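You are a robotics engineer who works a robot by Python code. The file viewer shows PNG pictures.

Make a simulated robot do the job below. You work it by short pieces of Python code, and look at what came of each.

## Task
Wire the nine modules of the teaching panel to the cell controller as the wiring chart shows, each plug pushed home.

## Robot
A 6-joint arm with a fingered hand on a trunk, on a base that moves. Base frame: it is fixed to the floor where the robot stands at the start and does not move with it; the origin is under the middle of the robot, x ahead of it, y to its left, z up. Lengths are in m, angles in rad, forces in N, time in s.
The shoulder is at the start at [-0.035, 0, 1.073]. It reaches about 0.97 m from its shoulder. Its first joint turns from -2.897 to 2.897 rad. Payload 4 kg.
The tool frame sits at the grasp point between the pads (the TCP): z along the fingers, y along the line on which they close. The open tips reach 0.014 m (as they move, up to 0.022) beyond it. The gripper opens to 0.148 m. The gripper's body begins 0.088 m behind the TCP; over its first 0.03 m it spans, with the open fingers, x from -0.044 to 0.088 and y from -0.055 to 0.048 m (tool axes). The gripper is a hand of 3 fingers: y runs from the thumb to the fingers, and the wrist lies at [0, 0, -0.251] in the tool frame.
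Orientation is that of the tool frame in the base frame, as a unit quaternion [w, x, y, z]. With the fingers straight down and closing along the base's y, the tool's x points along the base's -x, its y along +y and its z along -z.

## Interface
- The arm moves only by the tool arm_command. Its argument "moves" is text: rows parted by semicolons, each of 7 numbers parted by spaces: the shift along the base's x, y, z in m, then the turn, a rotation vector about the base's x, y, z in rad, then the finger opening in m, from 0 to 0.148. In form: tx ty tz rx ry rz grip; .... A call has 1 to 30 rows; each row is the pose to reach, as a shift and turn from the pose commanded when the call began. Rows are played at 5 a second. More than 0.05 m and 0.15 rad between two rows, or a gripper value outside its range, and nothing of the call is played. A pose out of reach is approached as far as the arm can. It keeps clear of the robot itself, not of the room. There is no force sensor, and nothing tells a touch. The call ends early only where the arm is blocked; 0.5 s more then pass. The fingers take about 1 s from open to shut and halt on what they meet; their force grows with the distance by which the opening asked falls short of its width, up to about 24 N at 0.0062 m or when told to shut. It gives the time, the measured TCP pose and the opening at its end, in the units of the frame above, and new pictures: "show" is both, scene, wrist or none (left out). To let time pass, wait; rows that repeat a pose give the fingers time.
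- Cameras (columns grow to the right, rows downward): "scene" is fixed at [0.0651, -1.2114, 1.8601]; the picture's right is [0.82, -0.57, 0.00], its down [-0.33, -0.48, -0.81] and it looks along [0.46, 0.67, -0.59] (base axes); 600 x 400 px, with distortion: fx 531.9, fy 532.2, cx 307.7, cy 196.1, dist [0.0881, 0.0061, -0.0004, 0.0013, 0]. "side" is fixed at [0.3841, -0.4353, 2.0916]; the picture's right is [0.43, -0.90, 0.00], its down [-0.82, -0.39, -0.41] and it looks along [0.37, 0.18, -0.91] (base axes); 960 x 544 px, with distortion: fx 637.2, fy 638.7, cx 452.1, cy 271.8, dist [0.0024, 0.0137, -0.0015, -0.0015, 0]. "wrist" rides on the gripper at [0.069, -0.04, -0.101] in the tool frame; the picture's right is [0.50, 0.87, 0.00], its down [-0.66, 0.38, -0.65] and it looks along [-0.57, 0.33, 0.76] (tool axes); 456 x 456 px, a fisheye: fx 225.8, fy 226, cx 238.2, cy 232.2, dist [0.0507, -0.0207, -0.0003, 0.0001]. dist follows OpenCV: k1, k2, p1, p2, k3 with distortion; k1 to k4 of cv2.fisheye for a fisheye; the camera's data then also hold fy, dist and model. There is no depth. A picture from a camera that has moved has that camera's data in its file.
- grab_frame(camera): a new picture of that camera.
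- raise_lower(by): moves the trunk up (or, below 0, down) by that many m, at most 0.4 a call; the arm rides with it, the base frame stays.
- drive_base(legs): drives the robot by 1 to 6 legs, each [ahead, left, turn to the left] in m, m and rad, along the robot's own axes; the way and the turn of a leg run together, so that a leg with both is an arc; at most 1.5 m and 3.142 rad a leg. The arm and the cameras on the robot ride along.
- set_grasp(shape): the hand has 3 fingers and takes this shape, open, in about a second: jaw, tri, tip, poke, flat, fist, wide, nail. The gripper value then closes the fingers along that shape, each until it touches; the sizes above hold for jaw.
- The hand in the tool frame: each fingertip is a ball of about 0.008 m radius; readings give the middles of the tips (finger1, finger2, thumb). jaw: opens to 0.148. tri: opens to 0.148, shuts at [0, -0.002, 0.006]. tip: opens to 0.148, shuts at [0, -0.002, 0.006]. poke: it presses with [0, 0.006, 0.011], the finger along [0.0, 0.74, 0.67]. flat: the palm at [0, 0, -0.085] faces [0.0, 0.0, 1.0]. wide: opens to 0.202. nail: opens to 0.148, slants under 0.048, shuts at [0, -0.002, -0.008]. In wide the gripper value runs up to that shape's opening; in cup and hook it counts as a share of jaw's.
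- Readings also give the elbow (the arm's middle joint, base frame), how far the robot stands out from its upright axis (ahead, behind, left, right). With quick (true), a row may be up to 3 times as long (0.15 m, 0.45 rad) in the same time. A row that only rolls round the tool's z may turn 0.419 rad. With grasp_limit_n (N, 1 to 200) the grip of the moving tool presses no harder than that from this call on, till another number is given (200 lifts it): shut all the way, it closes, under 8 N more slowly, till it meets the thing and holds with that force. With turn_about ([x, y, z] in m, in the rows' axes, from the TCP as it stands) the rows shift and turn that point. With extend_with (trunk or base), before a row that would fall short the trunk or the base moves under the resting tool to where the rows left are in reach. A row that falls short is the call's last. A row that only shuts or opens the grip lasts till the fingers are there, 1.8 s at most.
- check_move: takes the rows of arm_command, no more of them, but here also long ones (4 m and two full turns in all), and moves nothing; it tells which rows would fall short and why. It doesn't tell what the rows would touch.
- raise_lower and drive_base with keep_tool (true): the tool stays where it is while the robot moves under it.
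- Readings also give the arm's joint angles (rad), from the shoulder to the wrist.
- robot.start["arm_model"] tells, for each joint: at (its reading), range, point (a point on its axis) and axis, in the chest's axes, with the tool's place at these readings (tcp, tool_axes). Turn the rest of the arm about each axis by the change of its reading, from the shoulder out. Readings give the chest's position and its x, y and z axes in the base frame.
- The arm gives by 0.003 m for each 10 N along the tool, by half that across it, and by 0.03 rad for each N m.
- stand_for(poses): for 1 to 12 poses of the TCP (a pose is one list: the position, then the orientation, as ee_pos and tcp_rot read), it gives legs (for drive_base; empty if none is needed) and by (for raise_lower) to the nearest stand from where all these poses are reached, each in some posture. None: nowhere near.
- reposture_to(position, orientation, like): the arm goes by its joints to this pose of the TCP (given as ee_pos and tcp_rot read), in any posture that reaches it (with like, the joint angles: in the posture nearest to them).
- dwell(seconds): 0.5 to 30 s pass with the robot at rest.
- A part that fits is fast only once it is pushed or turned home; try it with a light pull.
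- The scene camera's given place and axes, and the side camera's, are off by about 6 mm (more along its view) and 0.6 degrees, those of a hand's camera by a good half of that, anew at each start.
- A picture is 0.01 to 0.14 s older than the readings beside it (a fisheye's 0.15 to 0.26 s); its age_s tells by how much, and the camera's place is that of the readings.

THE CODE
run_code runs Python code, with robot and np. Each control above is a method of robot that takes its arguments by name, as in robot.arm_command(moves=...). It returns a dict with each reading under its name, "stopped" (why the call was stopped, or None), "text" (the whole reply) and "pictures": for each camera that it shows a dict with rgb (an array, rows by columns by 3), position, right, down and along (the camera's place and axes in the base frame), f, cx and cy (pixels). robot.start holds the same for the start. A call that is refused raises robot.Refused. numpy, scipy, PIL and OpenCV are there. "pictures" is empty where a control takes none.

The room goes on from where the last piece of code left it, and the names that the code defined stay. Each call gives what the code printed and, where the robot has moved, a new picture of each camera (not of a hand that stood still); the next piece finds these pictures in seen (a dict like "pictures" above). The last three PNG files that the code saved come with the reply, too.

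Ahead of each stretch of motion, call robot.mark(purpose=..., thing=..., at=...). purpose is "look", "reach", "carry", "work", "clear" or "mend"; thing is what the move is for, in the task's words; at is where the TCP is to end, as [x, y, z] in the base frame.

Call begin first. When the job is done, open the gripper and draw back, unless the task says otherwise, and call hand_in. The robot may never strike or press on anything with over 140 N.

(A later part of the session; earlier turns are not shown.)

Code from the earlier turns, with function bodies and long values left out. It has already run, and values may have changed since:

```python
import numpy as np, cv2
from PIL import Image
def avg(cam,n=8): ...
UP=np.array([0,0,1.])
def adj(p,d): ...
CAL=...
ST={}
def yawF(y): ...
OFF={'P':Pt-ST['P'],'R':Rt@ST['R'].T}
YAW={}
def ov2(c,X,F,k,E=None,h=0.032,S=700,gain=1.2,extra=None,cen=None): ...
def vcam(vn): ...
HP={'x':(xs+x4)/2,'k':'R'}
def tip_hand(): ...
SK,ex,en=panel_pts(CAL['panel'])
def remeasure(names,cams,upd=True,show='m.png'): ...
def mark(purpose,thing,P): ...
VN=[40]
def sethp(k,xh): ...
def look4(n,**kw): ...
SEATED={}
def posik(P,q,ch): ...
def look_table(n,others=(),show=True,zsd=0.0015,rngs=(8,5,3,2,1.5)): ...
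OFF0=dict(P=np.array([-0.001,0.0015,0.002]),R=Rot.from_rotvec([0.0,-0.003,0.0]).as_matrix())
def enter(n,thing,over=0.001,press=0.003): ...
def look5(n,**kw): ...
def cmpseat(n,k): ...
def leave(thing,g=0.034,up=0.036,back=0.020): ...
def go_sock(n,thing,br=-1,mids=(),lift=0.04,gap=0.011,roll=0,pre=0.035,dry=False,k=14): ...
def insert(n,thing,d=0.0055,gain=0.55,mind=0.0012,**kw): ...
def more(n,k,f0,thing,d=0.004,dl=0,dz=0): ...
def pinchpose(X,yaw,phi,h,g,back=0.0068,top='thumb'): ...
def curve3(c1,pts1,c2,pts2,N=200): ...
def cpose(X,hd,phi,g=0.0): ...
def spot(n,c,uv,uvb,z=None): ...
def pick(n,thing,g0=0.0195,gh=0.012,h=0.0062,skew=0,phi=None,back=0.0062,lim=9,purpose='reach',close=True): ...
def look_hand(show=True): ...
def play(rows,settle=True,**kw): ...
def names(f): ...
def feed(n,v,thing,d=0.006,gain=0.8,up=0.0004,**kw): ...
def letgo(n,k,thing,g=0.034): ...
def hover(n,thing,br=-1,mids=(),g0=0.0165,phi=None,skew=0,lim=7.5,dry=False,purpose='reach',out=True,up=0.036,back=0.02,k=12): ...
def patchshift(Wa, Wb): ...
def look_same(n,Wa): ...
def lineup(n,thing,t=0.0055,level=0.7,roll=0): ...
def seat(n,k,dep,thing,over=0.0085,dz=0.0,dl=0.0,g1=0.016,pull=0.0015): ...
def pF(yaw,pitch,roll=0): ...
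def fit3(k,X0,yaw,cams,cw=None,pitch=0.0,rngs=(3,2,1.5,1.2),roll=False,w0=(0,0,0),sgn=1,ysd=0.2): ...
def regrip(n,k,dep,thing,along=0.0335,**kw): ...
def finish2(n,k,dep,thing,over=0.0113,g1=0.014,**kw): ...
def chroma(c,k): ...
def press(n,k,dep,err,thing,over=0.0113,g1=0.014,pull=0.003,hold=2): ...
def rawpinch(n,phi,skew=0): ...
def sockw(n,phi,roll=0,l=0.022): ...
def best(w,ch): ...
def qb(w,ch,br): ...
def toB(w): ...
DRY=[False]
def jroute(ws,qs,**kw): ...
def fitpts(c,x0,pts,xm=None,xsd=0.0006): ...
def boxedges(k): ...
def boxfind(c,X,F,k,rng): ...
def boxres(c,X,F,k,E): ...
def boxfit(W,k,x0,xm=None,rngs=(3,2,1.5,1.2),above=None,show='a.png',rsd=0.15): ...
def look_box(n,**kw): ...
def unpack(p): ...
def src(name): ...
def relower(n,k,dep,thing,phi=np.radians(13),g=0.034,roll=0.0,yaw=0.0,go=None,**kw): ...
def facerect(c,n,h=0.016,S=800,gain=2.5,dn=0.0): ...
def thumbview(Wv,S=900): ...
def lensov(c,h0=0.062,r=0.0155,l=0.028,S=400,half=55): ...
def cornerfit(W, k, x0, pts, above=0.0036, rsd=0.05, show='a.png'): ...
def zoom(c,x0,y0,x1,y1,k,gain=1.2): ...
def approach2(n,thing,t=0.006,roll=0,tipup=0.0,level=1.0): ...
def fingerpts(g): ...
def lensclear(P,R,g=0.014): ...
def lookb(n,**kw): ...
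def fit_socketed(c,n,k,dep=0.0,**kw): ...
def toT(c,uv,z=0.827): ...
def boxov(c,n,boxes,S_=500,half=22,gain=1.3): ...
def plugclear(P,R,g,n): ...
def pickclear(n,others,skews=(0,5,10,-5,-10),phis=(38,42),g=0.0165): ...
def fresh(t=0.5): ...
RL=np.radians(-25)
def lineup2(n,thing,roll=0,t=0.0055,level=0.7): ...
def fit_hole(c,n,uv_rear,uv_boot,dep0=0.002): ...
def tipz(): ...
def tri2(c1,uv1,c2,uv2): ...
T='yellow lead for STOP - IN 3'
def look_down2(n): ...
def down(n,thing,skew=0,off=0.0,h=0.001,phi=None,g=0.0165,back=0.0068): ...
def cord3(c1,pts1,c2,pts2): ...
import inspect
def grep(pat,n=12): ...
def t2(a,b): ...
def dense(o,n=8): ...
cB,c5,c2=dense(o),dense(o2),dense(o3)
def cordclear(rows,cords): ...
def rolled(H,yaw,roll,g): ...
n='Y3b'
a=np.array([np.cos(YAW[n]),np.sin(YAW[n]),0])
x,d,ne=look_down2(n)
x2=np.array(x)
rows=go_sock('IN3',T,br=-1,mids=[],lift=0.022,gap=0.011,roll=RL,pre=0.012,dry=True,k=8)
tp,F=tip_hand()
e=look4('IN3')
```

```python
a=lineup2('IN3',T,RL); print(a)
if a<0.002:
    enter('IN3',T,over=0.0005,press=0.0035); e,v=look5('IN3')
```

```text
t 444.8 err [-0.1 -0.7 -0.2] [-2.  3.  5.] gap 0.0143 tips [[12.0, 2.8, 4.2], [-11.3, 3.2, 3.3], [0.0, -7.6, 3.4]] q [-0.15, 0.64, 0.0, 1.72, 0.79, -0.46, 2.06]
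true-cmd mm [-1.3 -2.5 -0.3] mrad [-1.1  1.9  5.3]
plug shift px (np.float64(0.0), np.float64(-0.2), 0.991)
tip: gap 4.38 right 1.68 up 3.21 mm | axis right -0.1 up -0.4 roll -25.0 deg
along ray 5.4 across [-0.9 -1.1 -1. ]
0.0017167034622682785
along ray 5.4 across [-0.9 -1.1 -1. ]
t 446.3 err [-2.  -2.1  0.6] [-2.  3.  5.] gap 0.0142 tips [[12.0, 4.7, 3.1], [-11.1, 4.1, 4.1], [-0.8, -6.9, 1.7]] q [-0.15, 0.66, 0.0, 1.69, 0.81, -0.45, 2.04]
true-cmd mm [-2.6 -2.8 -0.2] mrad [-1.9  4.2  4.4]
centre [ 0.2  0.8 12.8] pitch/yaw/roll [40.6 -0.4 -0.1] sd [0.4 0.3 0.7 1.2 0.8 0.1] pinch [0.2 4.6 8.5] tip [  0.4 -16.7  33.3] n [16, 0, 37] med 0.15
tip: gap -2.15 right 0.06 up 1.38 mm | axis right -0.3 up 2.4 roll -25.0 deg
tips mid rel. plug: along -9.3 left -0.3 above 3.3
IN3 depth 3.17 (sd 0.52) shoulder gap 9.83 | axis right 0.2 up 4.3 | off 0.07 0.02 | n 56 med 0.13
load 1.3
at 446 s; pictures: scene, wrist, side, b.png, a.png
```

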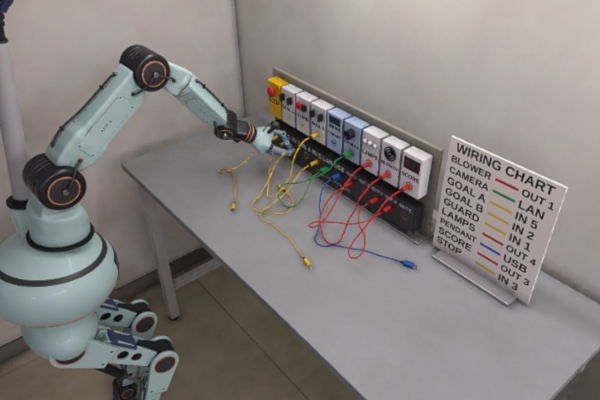

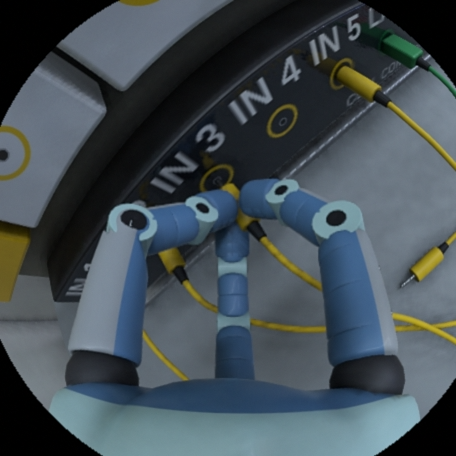

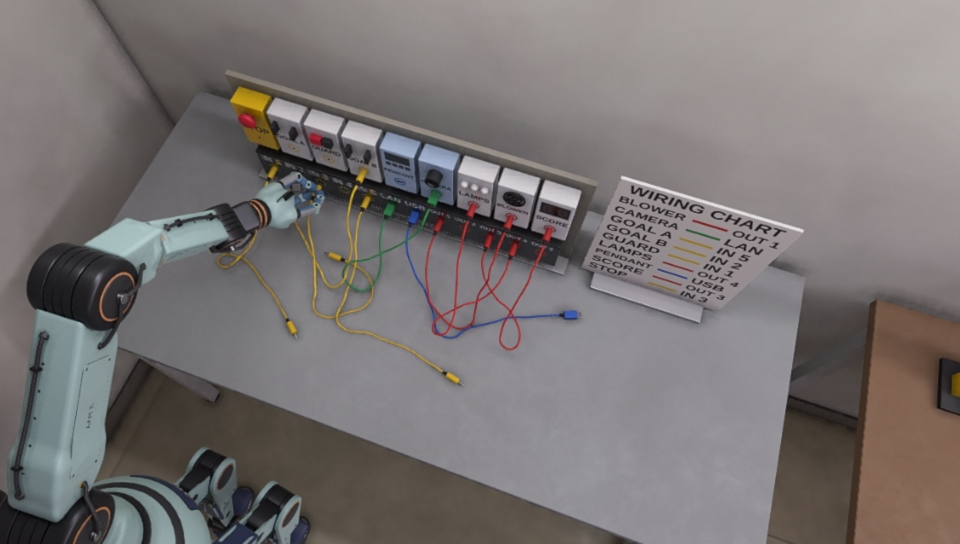

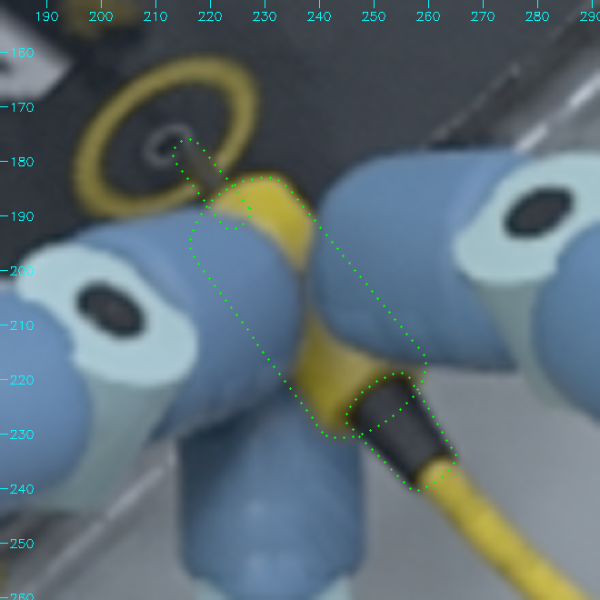

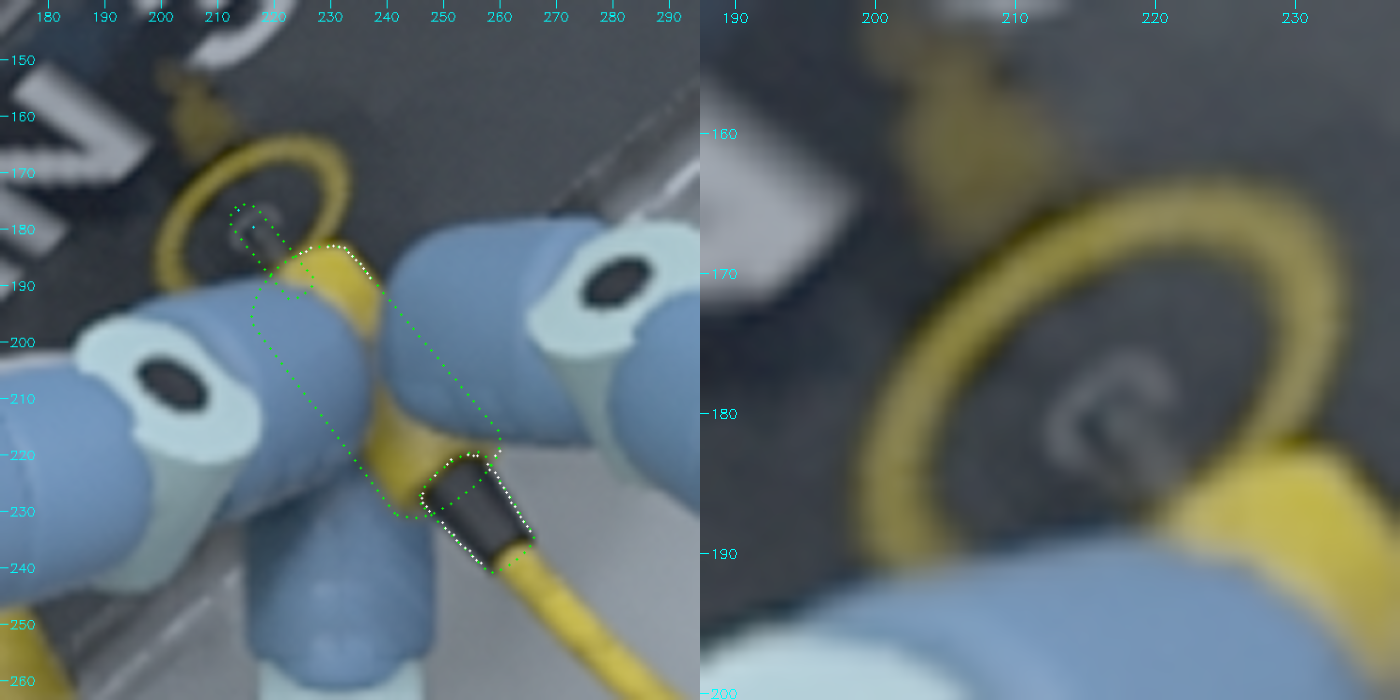

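```python
feed('IN3',v,T,d=0.007,gain=0.55,grasp_limit_n=9); e,v=look5('IN3')
```

```text
t 447.4 err [-3.  -0.4 -0.3] [-3.  4.  4.] gap 0.0111 tips [[11.7, 4.8, 5.3], [-11.8, 3.8, 4.6], [0.1, -6.2, 2.0]] q [-0.15, 0.66, 0.0, 1.66, 0.84, -0.44, 2.01]
true-cmd mm [-3.6 -2.1 -0.1] mrad [-1.8  5.3  5.4]
centre [ 0.   2.6 13. ] pitch/yaw/roll [39.1 -0.7 -0.1] sd [0.4 0.3 0.7 1.2 0.7 0.1] pinch [-0.   6.2  8.5] tip [  0.4 -14.4  33.9] n [17, 0, 38] med 0.17
tip: gap -7.29 right 0.11 up 0.87 mm | axis right 0.5 up 1.0 roll -25.0 deg
tips mid rel. plug: along -7.3 left -0.0 above 3.7
IN3 depth 7.94 (sd 0.43) shoulder gap 5.06 | axis right 1.0 up 2.7 | off 0.08 0.02 | n 54 med 0.14
load 2.2
at 447 s; pictures: scene, wrist, side, a.png
```

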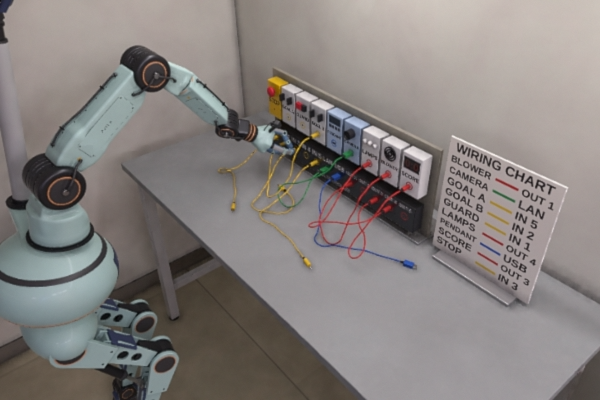

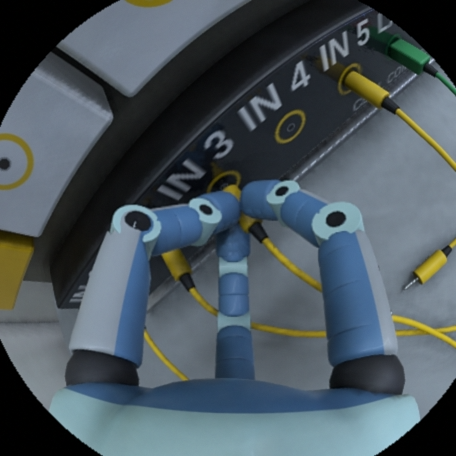

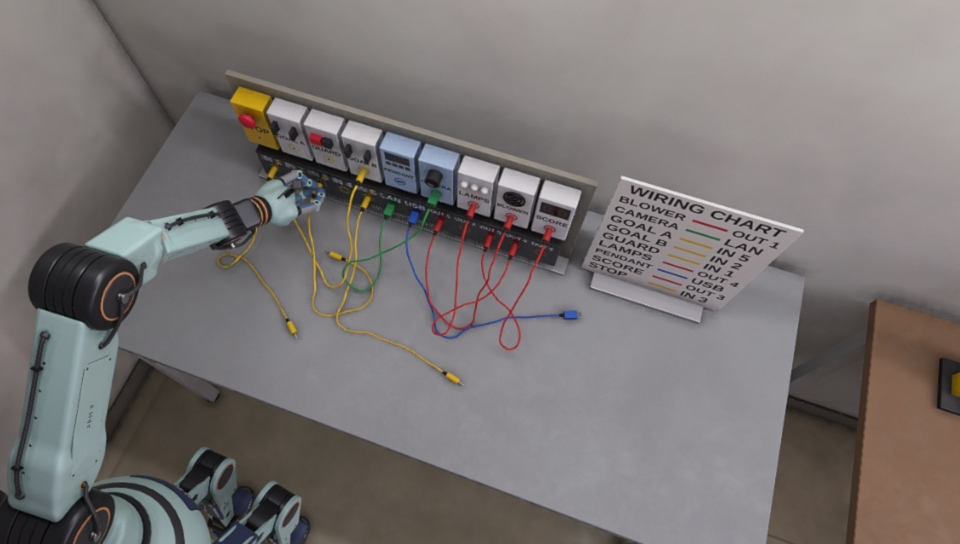

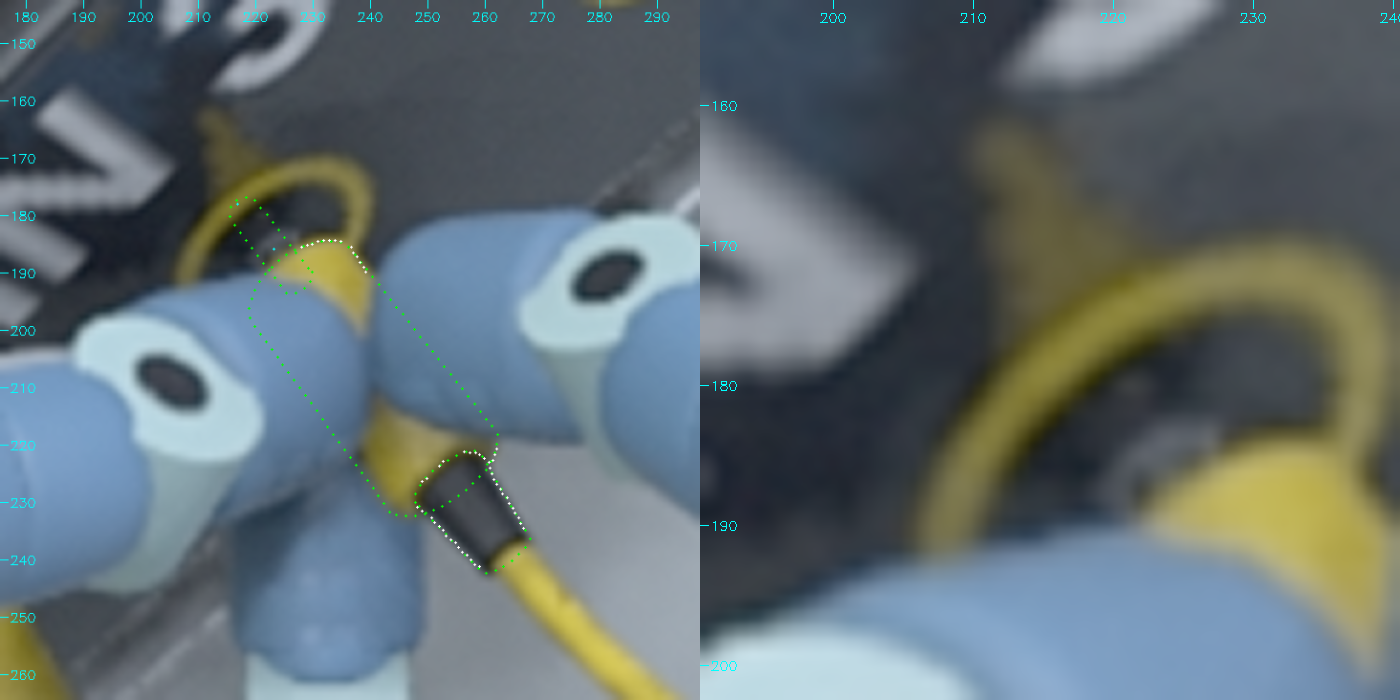

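```python
src('relower')
res=finish2('IN3','Y',0.0077,T,roll=RL,go=0.020); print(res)
```

```text
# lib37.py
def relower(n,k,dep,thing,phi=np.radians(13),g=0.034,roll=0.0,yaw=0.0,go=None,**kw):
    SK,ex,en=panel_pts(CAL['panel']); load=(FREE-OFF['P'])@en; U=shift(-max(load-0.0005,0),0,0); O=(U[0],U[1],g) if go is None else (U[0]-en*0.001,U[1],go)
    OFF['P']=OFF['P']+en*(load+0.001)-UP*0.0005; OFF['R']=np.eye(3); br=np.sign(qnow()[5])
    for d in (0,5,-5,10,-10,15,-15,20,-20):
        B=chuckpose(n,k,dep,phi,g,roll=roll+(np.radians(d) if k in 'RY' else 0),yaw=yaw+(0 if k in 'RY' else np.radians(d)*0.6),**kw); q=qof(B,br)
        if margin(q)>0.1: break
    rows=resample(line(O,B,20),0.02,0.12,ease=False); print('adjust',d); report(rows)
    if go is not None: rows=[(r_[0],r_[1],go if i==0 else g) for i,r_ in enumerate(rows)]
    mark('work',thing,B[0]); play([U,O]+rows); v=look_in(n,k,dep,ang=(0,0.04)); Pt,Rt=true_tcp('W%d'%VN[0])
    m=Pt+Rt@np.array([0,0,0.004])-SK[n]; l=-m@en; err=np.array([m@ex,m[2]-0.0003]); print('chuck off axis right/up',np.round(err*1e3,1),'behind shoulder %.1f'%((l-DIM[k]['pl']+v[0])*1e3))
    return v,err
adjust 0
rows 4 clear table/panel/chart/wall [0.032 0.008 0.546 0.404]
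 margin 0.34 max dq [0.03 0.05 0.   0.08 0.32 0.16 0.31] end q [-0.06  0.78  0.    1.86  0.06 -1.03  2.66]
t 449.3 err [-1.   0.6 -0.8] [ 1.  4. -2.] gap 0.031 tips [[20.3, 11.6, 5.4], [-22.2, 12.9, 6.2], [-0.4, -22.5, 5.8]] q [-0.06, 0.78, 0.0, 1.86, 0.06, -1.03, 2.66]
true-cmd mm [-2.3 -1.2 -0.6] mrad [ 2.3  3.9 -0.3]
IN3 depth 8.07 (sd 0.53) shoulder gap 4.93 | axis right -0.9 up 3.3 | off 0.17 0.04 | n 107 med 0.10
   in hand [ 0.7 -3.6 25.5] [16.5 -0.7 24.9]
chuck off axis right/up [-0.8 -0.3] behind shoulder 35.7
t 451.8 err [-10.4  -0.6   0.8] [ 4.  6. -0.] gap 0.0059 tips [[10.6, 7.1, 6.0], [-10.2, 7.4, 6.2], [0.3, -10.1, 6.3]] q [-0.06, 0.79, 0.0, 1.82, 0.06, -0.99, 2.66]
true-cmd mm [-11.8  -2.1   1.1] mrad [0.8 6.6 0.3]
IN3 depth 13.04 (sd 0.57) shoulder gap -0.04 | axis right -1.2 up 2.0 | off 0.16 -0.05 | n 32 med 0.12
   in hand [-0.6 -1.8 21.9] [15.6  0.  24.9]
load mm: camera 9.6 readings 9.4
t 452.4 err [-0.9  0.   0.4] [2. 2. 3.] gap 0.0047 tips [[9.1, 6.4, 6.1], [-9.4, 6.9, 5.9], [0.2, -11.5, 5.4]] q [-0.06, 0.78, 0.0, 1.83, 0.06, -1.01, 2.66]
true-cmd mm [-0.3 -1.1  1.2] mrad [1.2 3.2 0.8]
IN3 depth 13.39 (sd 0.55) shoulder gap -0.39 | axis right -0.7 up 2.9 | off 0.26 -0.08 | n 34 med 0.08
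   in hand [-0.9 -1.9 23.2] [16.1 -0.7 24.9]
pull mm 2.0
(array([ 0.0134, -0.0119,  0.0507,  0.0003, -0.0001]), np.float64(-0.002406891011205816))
at 452 s; pictures: scene, wrist, side, b.png, a.png
```

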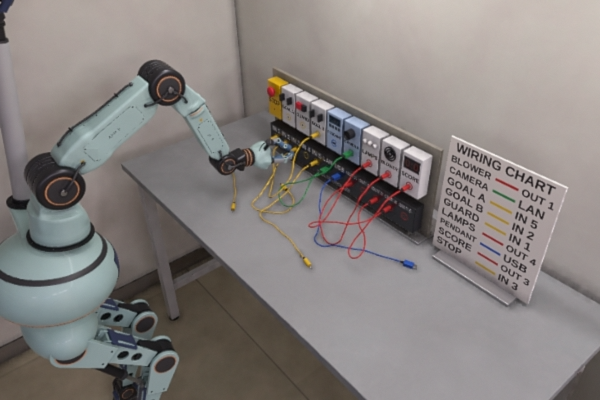

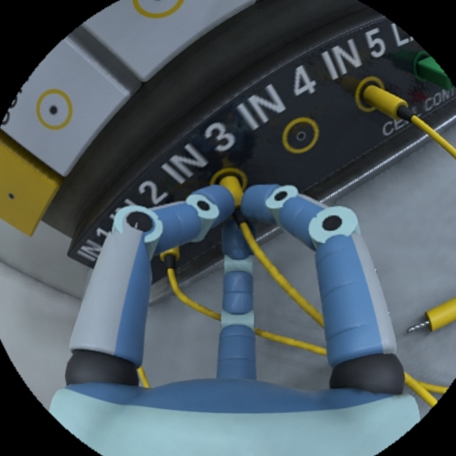

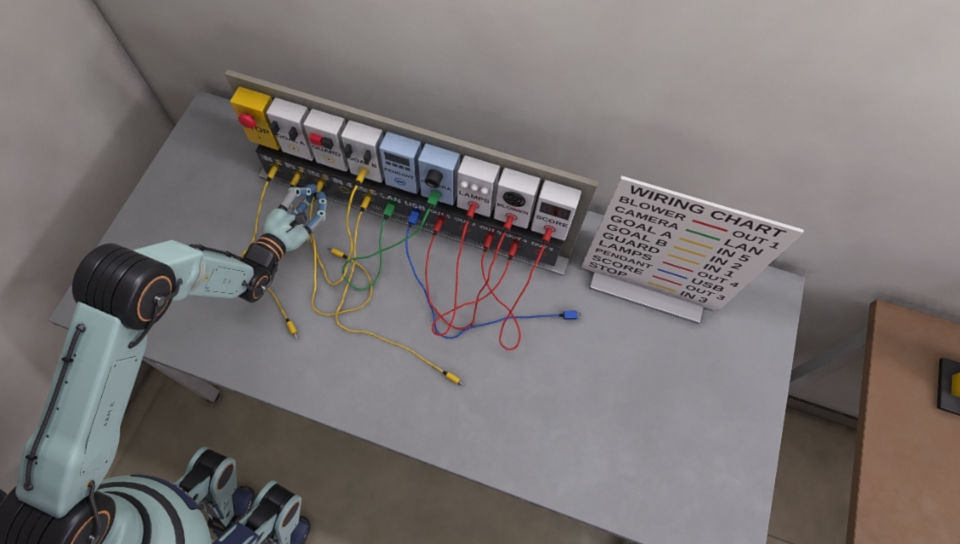

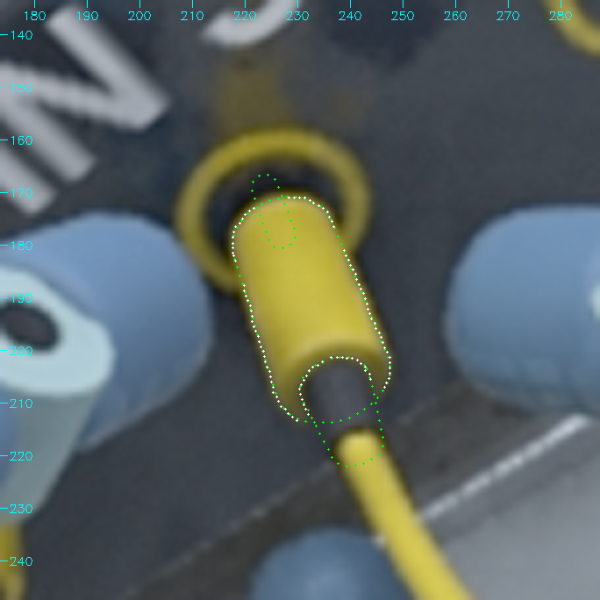

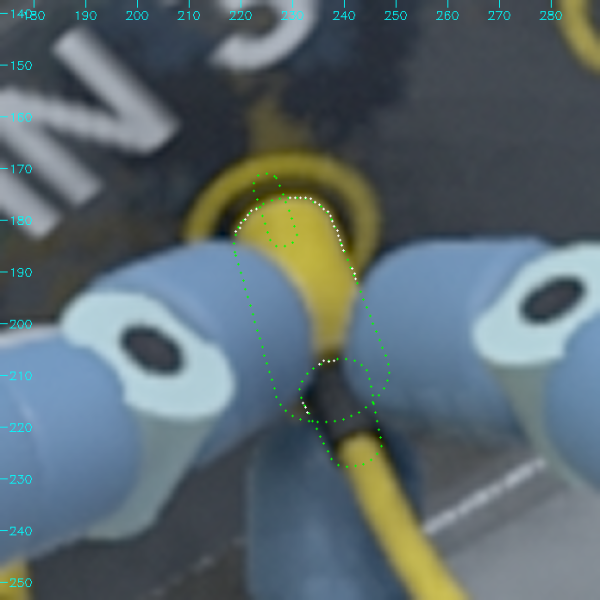

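```python
v=letgo('IN3','Y',T,g=0.03); SEATED['IN3']='Y'
S=adj(avg('side',8),CAL['S']); C=adj(avg('scene',8),CAL['C'])
Image.fromarray(zoom(S,240,170,480,400,4)).save('b.png'); Image.fromarray(zoom(C,210,115,345,280,6)).save('c.png')
```

```text
t 453.2 err [-0.2 -1.  -0.9] [ 2.  3. -1.] gap 0.0291 tips [[19.6, 11.3, 6.1], [-19.8, 12.0, 5.9], [0.3, -22.1, 5.8]] q [-0.06, 0.79, 0.0, 1.83, 0.06, -1.01, 2.66]
true-cmd mm [-1.5 -2.3  0.1] mrad [2.3 2.1 0. ]
IN3 depth 13.25 (sd 0.46) shoulder gap -0.25 | axis right -0.9 up 2.3 | off 0.19 -0.04 | n 112 med 0.10
   in hand [-1.4 -3.4 23. ] [15.6 -0.2 24.9]
IN2 depth 11.97 (sd 0.89) shoulder gap 1.03 | axis right -2.2 up 0.4 | off -0.09 0.06 | n 65 med 0.12
at 453 s; pictures: scene, wrist, side, a.png, b.png, c.png
```

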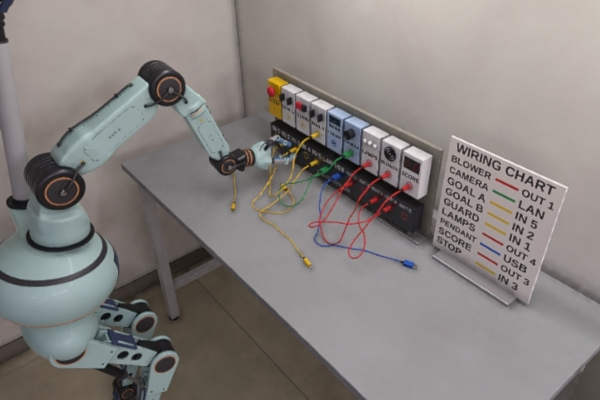

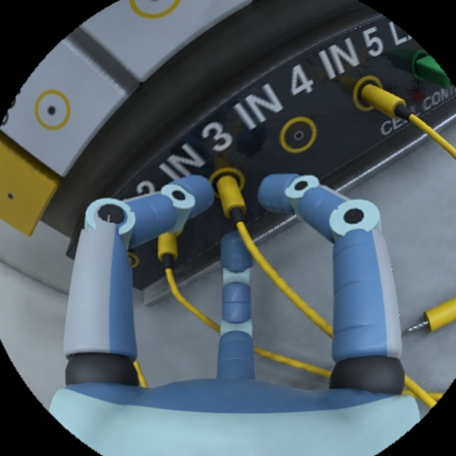

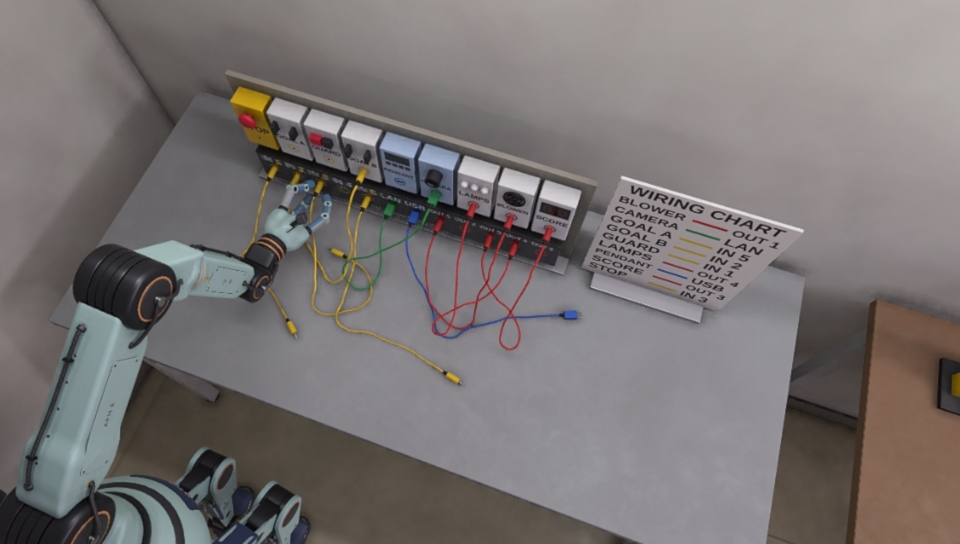

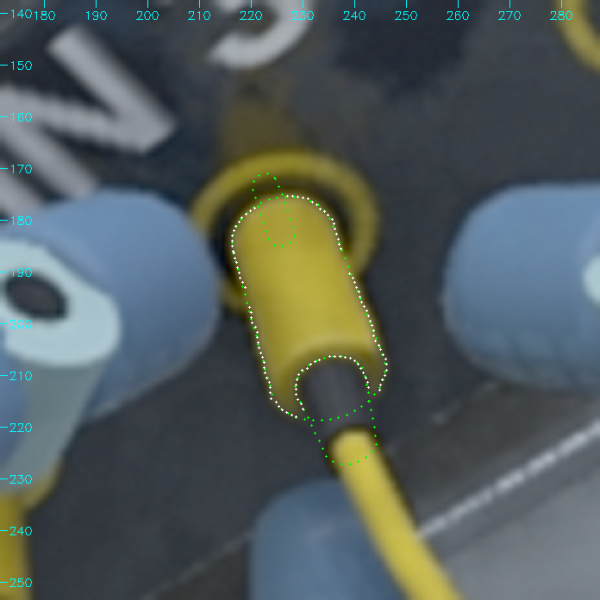

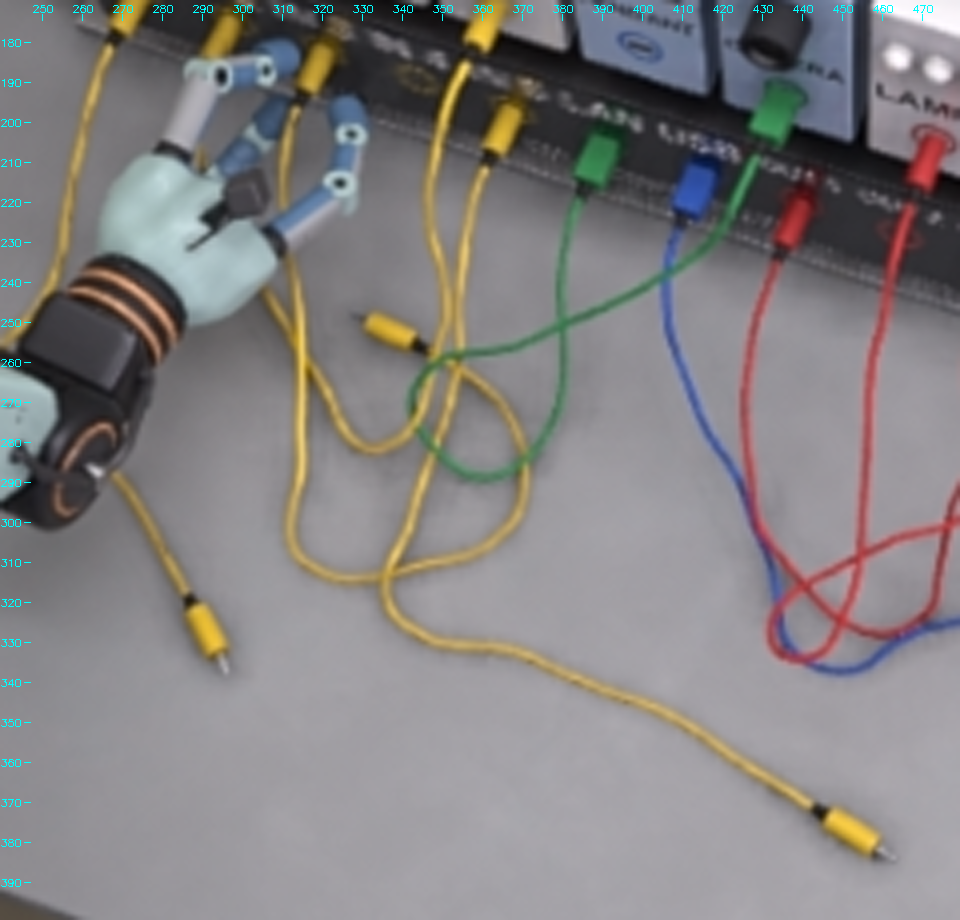

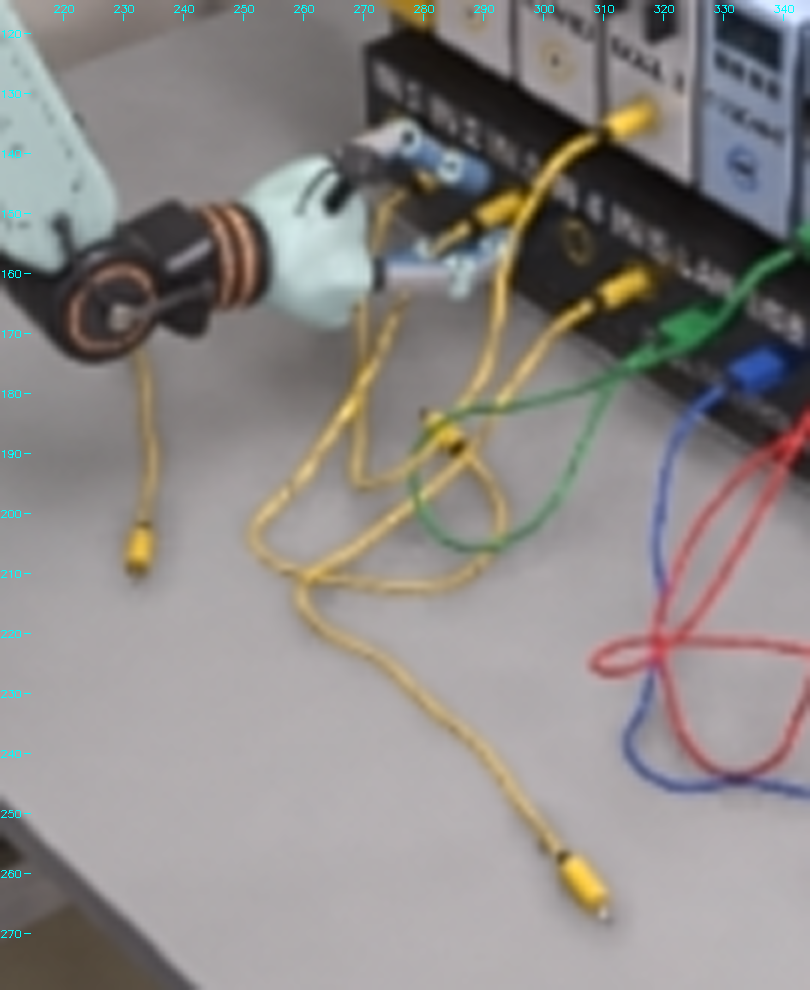

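```python
spot('Y3a',S,(337,252),(345,256)); spot('Y4a',S,(452,377.5),(444.5,372.5))
remeasure(['Y2a','Y3a','Y4a'],[S])
T='yellow lead for GUARD - IN 1'
DRY[0]=True
for mids in ([(0.78,0.11,0.96)],[(0.80,0.12,0.96),(0.70,0.10,0.95)]):
    rows=hover('Y2a',T,br=-1,mids=mids,dry=True); print(cordclear(rows,[cB]).T)
DRY[0]=False
```

```text
Y3a [0.8217 0.052  0.8271] yaw 88.6 moved mm [-1.5 -3. ] deg 1.0 n [53] med 0.14
Y4a [ 0.6784 -0.2974  0.8271] yaw -95.9 moved mm [-0.5 -1.8] deg 2.6 n [69] med 0.24
Y2a [0.6291 0.0532 0.8271] yaw -124.6 moved mm [ 0.1 -0.4] deg -0.5 n [60] med 0.27
Y3a [0.8217 0.0526 0.8271] yaw 88.9 moved mm [-0.   0.6] deg 0.3 n [52] med 0.14
Y4a [ 0.6783 -0.298   0.8271] yaw -94.8 moved mm [-0.1 -0.6] deg 1.1 n [68] med 0.17
rows 22 clear [0.019 0.024 0.546 0.261] margin 0.32 min|q6| 1.00 end q [-0.21  0.85  0.    1.36  2.54 -1.53  2.67]
[[-0.06  0.79  0.    1.83  0.06 -1.01  2.66]
 [-0.06  0.68  0.    1.93  0.06 -1.    2.66]
 [-0.38  0.65  0.    1.88  1.3  -1.29  2.65]
 [-0.22  0.79  0.    1.37  2.54 -1.58  2.64]
 [-0.21  0.85  0.    1.36  2.54 -1.53  2.67]]
[(0.89, 0.143, 0.909), (0.873, 0.14, 0.932), (0.859, 0.136, 0.937), (0.846, 0.131, 0.941), (0.833, 0.127, 0.945), (0.82, 0.123, 0.949), (0.807, 0.119, 0.952), (0.796, 0.115, 0.955), (0.784, 0.111, 0.958), (0.771, 0.108, 0.955), (0.757, 0.105, 0.948), (0.743, 0.102, 0.941), (0.73, 0.099, 0.935), (0.718, 0.096, 0.928), (0.706, 0.093, 0.922), (0.695, 0.09, 0.917), (0.684, 0.088, 0.911), (0.673, 0.085, 0.905), (0.662, 0.083, 0.9), (0.652, 0.08, 0.891), (0.647, 0.079, 0.87), (0.647, 0.079, 0.857)]
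elev [12, 12, 11, 11, 11, 10, 10, 10, 11, 12, 14, 16, 18, 21, 23, 26, 29, 32, 35, 37, 38, 38]
[[ 66  84  99 114 130 146 161 176 188 200 209 213 216 220 222 224 225 225 223 219 207 200]
 [ 74  64  67  73  80  79  80  83  88  92  96 102 102 100  95  91  89  89  90  88  76  72]]
rows 21 clear [0.019 0.024 0.546 0.259] margin 0.32 min|q6| 1.00 end q [-0.21  0.85  0.    1.36  2.54 -1.53  2.67]
[[-0.06  0.79  0.    1.83  0.06 -1.01  2.66]
 [-0.06  0.68  0.    1.93  0.06 -1.    2.66]
 [-0.3   0.59  0.    2.04  0.89 -1.19  2.66]
 [-0.44  0.62  0.    1.87  1.72 -1.38  2.65]
 [-0.22  0.79  0.    1.37  2.54 -1.58  2.64]
 [-0.21  0.85  0.    1.36  2.54 -1.53  2.67]]
[(0.89, 0.143, 0.91), (0.871, 0.14, 0.933), (0.854, 0.135, 0.94), (0.837, 0.13, 0.947), (0.82, 0.126, 0.953), (0.804, 0.121, 0.958), (0.784, 0.117, 0.958), (0.764, 0.113, 0.956), (0.745, 0.109, 0.955), (0.728, 0.106, 0.953), (0.711, 0.102, 0.951), (0.699, 0.099, 0.947), (0.69, 0.096, 0.939), (0.683, 0.093, 0.932), (0.676, 0.091, 0.924), (0.67, 0.088, 0.917), (0.663, 0.085, 0.91), (0.656, 0.083, 0.902), (0.65, 0.08, 0.892), (0.647, 0.079, 0.87), (0.647, 0.079, 0.857)]
elev [12, 12, 11, 11, 11, 11, 11, 12, 13, 14, 16, 18, 20, 23, 25, 28, 31, 34, 37, 38, 38]
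[[ 66  86 104 123 143 163 182 201 218 227 236 241 241 240 238 236 232 228 221 207 200]
 [ 74  63  68  77  80  82  89  99 108 117 121 119 113 108 103 100  97  96  89  76  72]]
at 453 s; pictures: m.png
```

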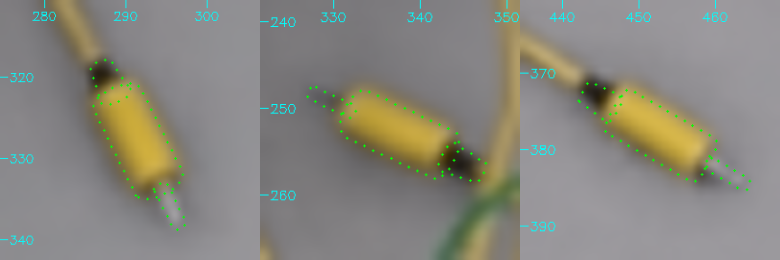

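```python
hover('Y2a',T,br=-1,mids=[(0.80,0.12,0.96),(0.70,0.10,0.95)]); fresh(); look_table('Y2a')
```

```text
rows 21 clear [0.019 0.024 0.546 0.259] margin 0.32 min|q6| 1.00 end q [-0.21  0.85  0.    1.36  2.54 -1.53  2.67]
t 457.9 err [-2.  -1.1 -1. ] [0. 4. 2.] gap 0.0192 tips [[14.4, 8.5, 4.5], [-15.1, 8.8, 5.9], [0.0, -17.0, 5.3]] q [-0.21, 0.85, 0.0, 1.37, 2.54, -1.53, 2.67]
W204 sd [3. 3. 3. 6. 6. 6.] {} med 0.00
true-cmd mm [-1.1 -0.   1.6] mrad [1.8 4.6 2.7]
W204 Y2a shift [ 0.7 -1.5 -1.5] yaw -130.2 (was -124.6) sd [0.1 0.8 0.8 7.8] med 0.31 91
at 458 s; pictures: scene, wrist, side, a.png
```

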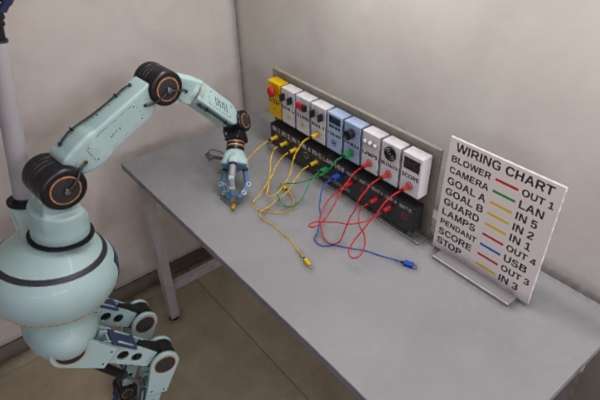

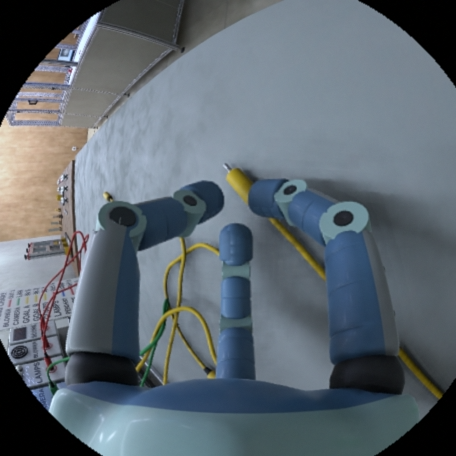

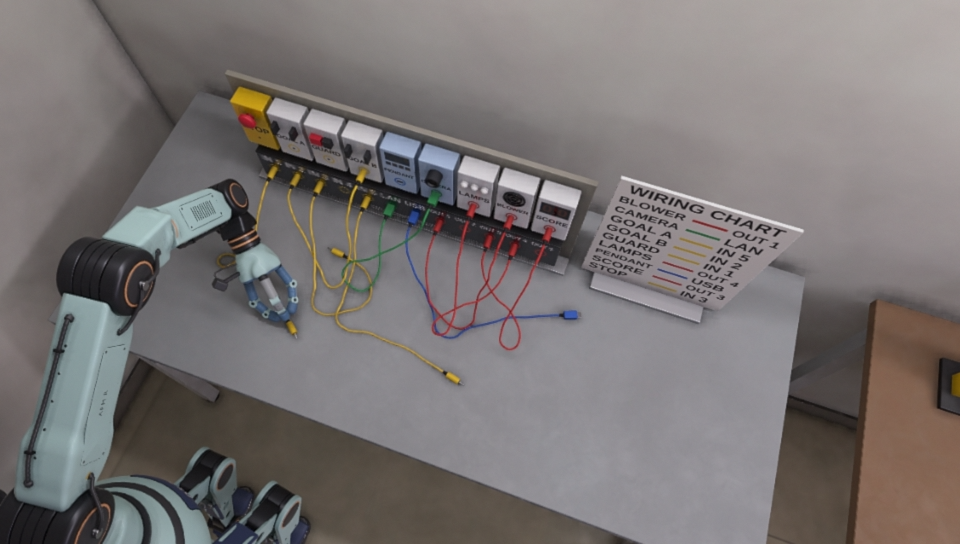

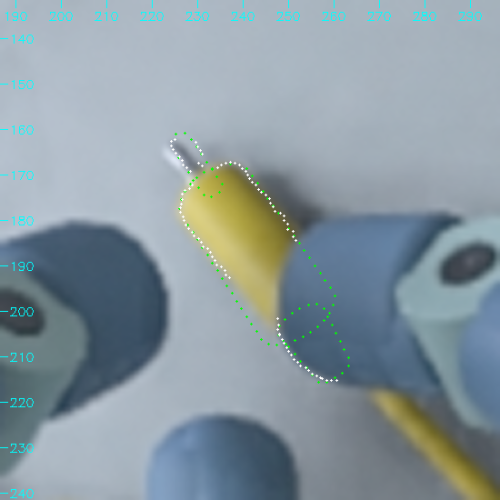

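```python
print(CAL['Y2a'],np.degrees(YAW['Y2a']))
c=vcam('W%d'%VN[0]); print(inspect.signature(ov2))
ims=[]
for X_,y_ in ((np.array([0.6291,0.0532,0.8271]),-124.6),(CAL['Y2a'],-124.6),(CAL['Y2a'],-121)):
    ims.append(ov2(c,X_,yawF(np.radians(y_)),'Y',None,S=450,h=0.035,gain=1.3))
Image.fromarray(np.hstack(ims)).save('a.png')
```

```text
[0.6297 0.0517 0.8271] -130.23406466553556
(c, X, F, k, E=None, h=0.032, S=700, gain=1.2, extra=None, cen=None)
at 458 s; pictures: a.png
```

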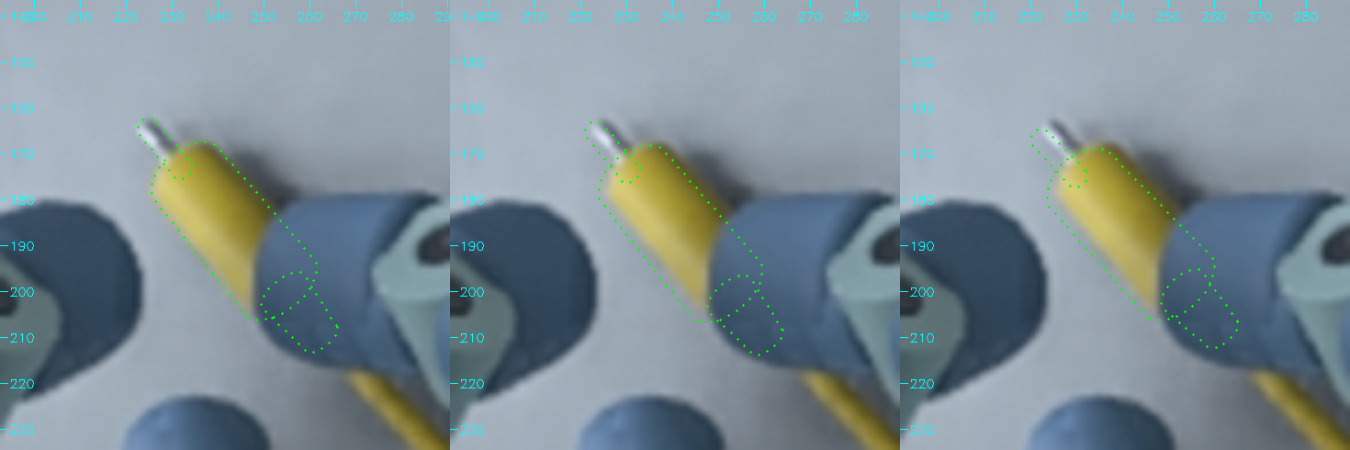

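```python
CAL['Y2a']=np.array([0.6291,0.0532,0.8271]); YAW['Y2a']=np.radians(-124.8); n='Y2a'
x,d,ne=down(n,T,skew=0,off=0.0,h=0.001,back=0.0072)
```

```text
t 459.9 err [0.6 1.  4.3] [-2. -2.  1.] gap 0.0147 tips [[12.6, 2.7, 4.8], [-13.6, 2.3, 5.3], [0.2, -16.9, 6.0]] q [-0.18, 0.87, 0.0, 1.43, 2.52, -1.46, 2.7]
[-1.5  0.6 12.7] [39.3  0.8 -0.3] n 66 tips mid rel. plug: along -7.1 left -1.0 above 3.3
tip z [0.8281, 0.8282, 0.8428] cmd z 0.8289
at 460 s; pictures: scene, wrist, side, d.png
```

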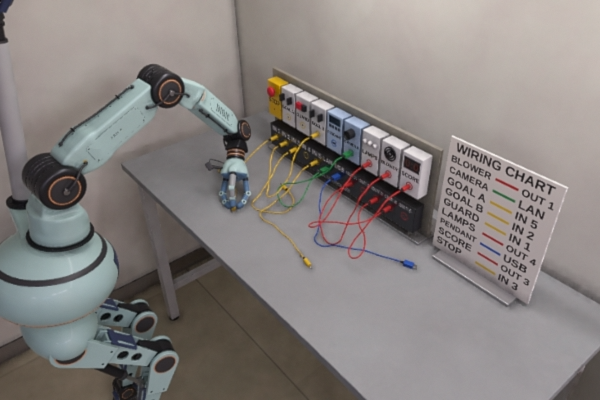

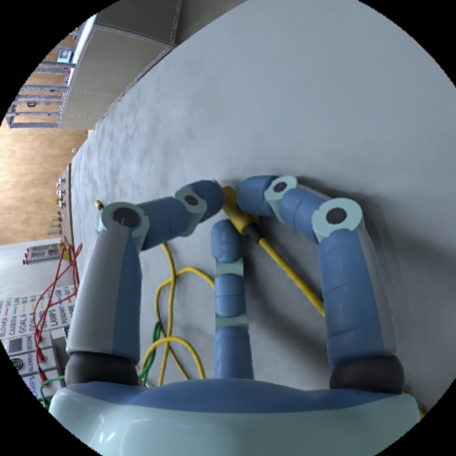

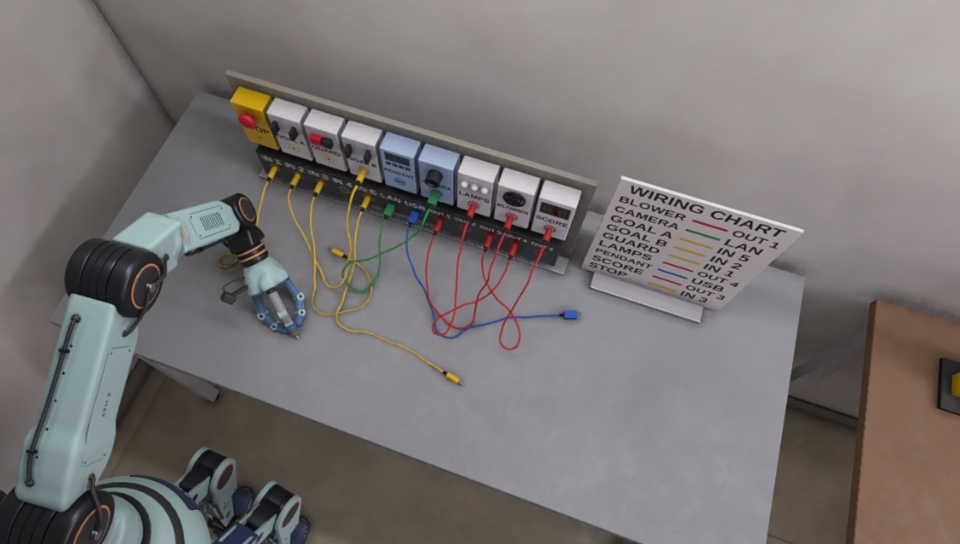

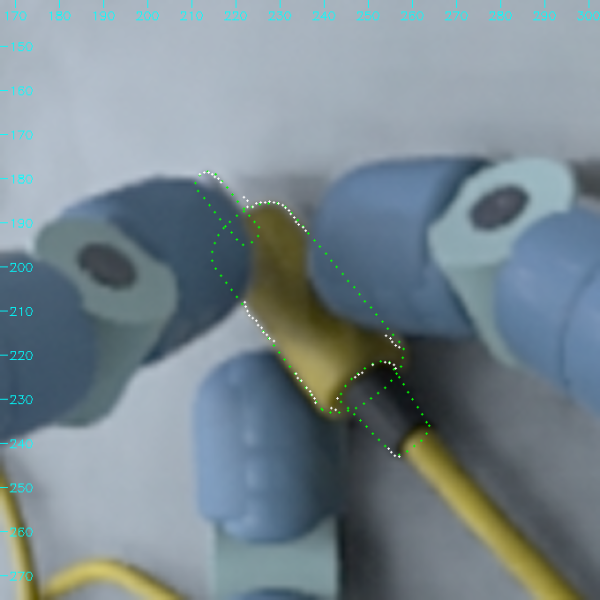

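```python
mark('reach',T,ST['P'])
play([(ST['P']-UP*0.0005,ST['R'].copy(),0.0105)],grasp_limit_n=7.5); robot.grab_frame(camera='wrist'); x,d,ne=look_down2(n)
x2=np.array(x); x2[:3]=[0,0.002,0.012]; x2[4]=0; x2[5]=0; sethp('Y',x2); o_=dict(OFF)
DRY[0]=True
rows=go_sock('GUARD',T,br=-1,mids=[(0.68,0.10,0.95),(0.79,0.12,1.01)],lift=0.04,gap=0.011,roll=RL,pre=0.03,dry=True); print(cordclear(rows,[cB]).T)
DRY[0]=False; OFF.update(o_)
```

```text
t 460.8 err [-0.1  1.1  4.5] [-3.  1.  0.] gap 0.0139 tips [[11.0, 1.8, 4.2], [-12.7, 0.7, 3.9], [0.1, -12.0, 4.4]] q [-0.18, 0.87, 0.0, 1.43, 2.52, -1.45, 2.7]
[-1.5 -0.1 10.9] [38.2  2.2 -0.2] n 34 tips mid rel. plug: along -6.3 left -0.4 above 3.2
tip z [0.8289, 0.83, 0.8397] cmd z 0.8284
rows 21 clear [0.007 0.025 0.52  0.299] margin 0.30 min|q6| 0.28 end q [-0.07  0.43  0.    1.72  1.07 -0.28  1.71]
elev [38, 38, 38, 39, 39, 39, 39, 39, 39, 39, 38, 37, 37, 36, 35, 34, 34, 34, 34, 34, 34]
[[-0.18  0.88  0.    1.42  2.52 -1.45  2.7 ]
 [-0.18  0.8   0.    1.45  2.53 -1.5   2.67]
 [-0.37  0.43  0.    1.91  1.98 -1.09  2.4 ]
 [-0.23  0.28  0.    2.    1.31 -0.6   2.06]
 [-0.07  0.37  0.    1.84  0.92 -0.31  1.87]
 [-0.07  0.43  0.    1.72  1.07 -0.28  1.71]]
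[[188 204 215 223 231 237 243 249 251 245 234 222 210 199 189 179 165 151 140 130 126]
 [ 60  71  85  95  99 105 112 121 129 134 127 120 113 107 102  93  81  68  58  51  49]]
at 461 s; pictures: scene, wrist, side, d.png
```

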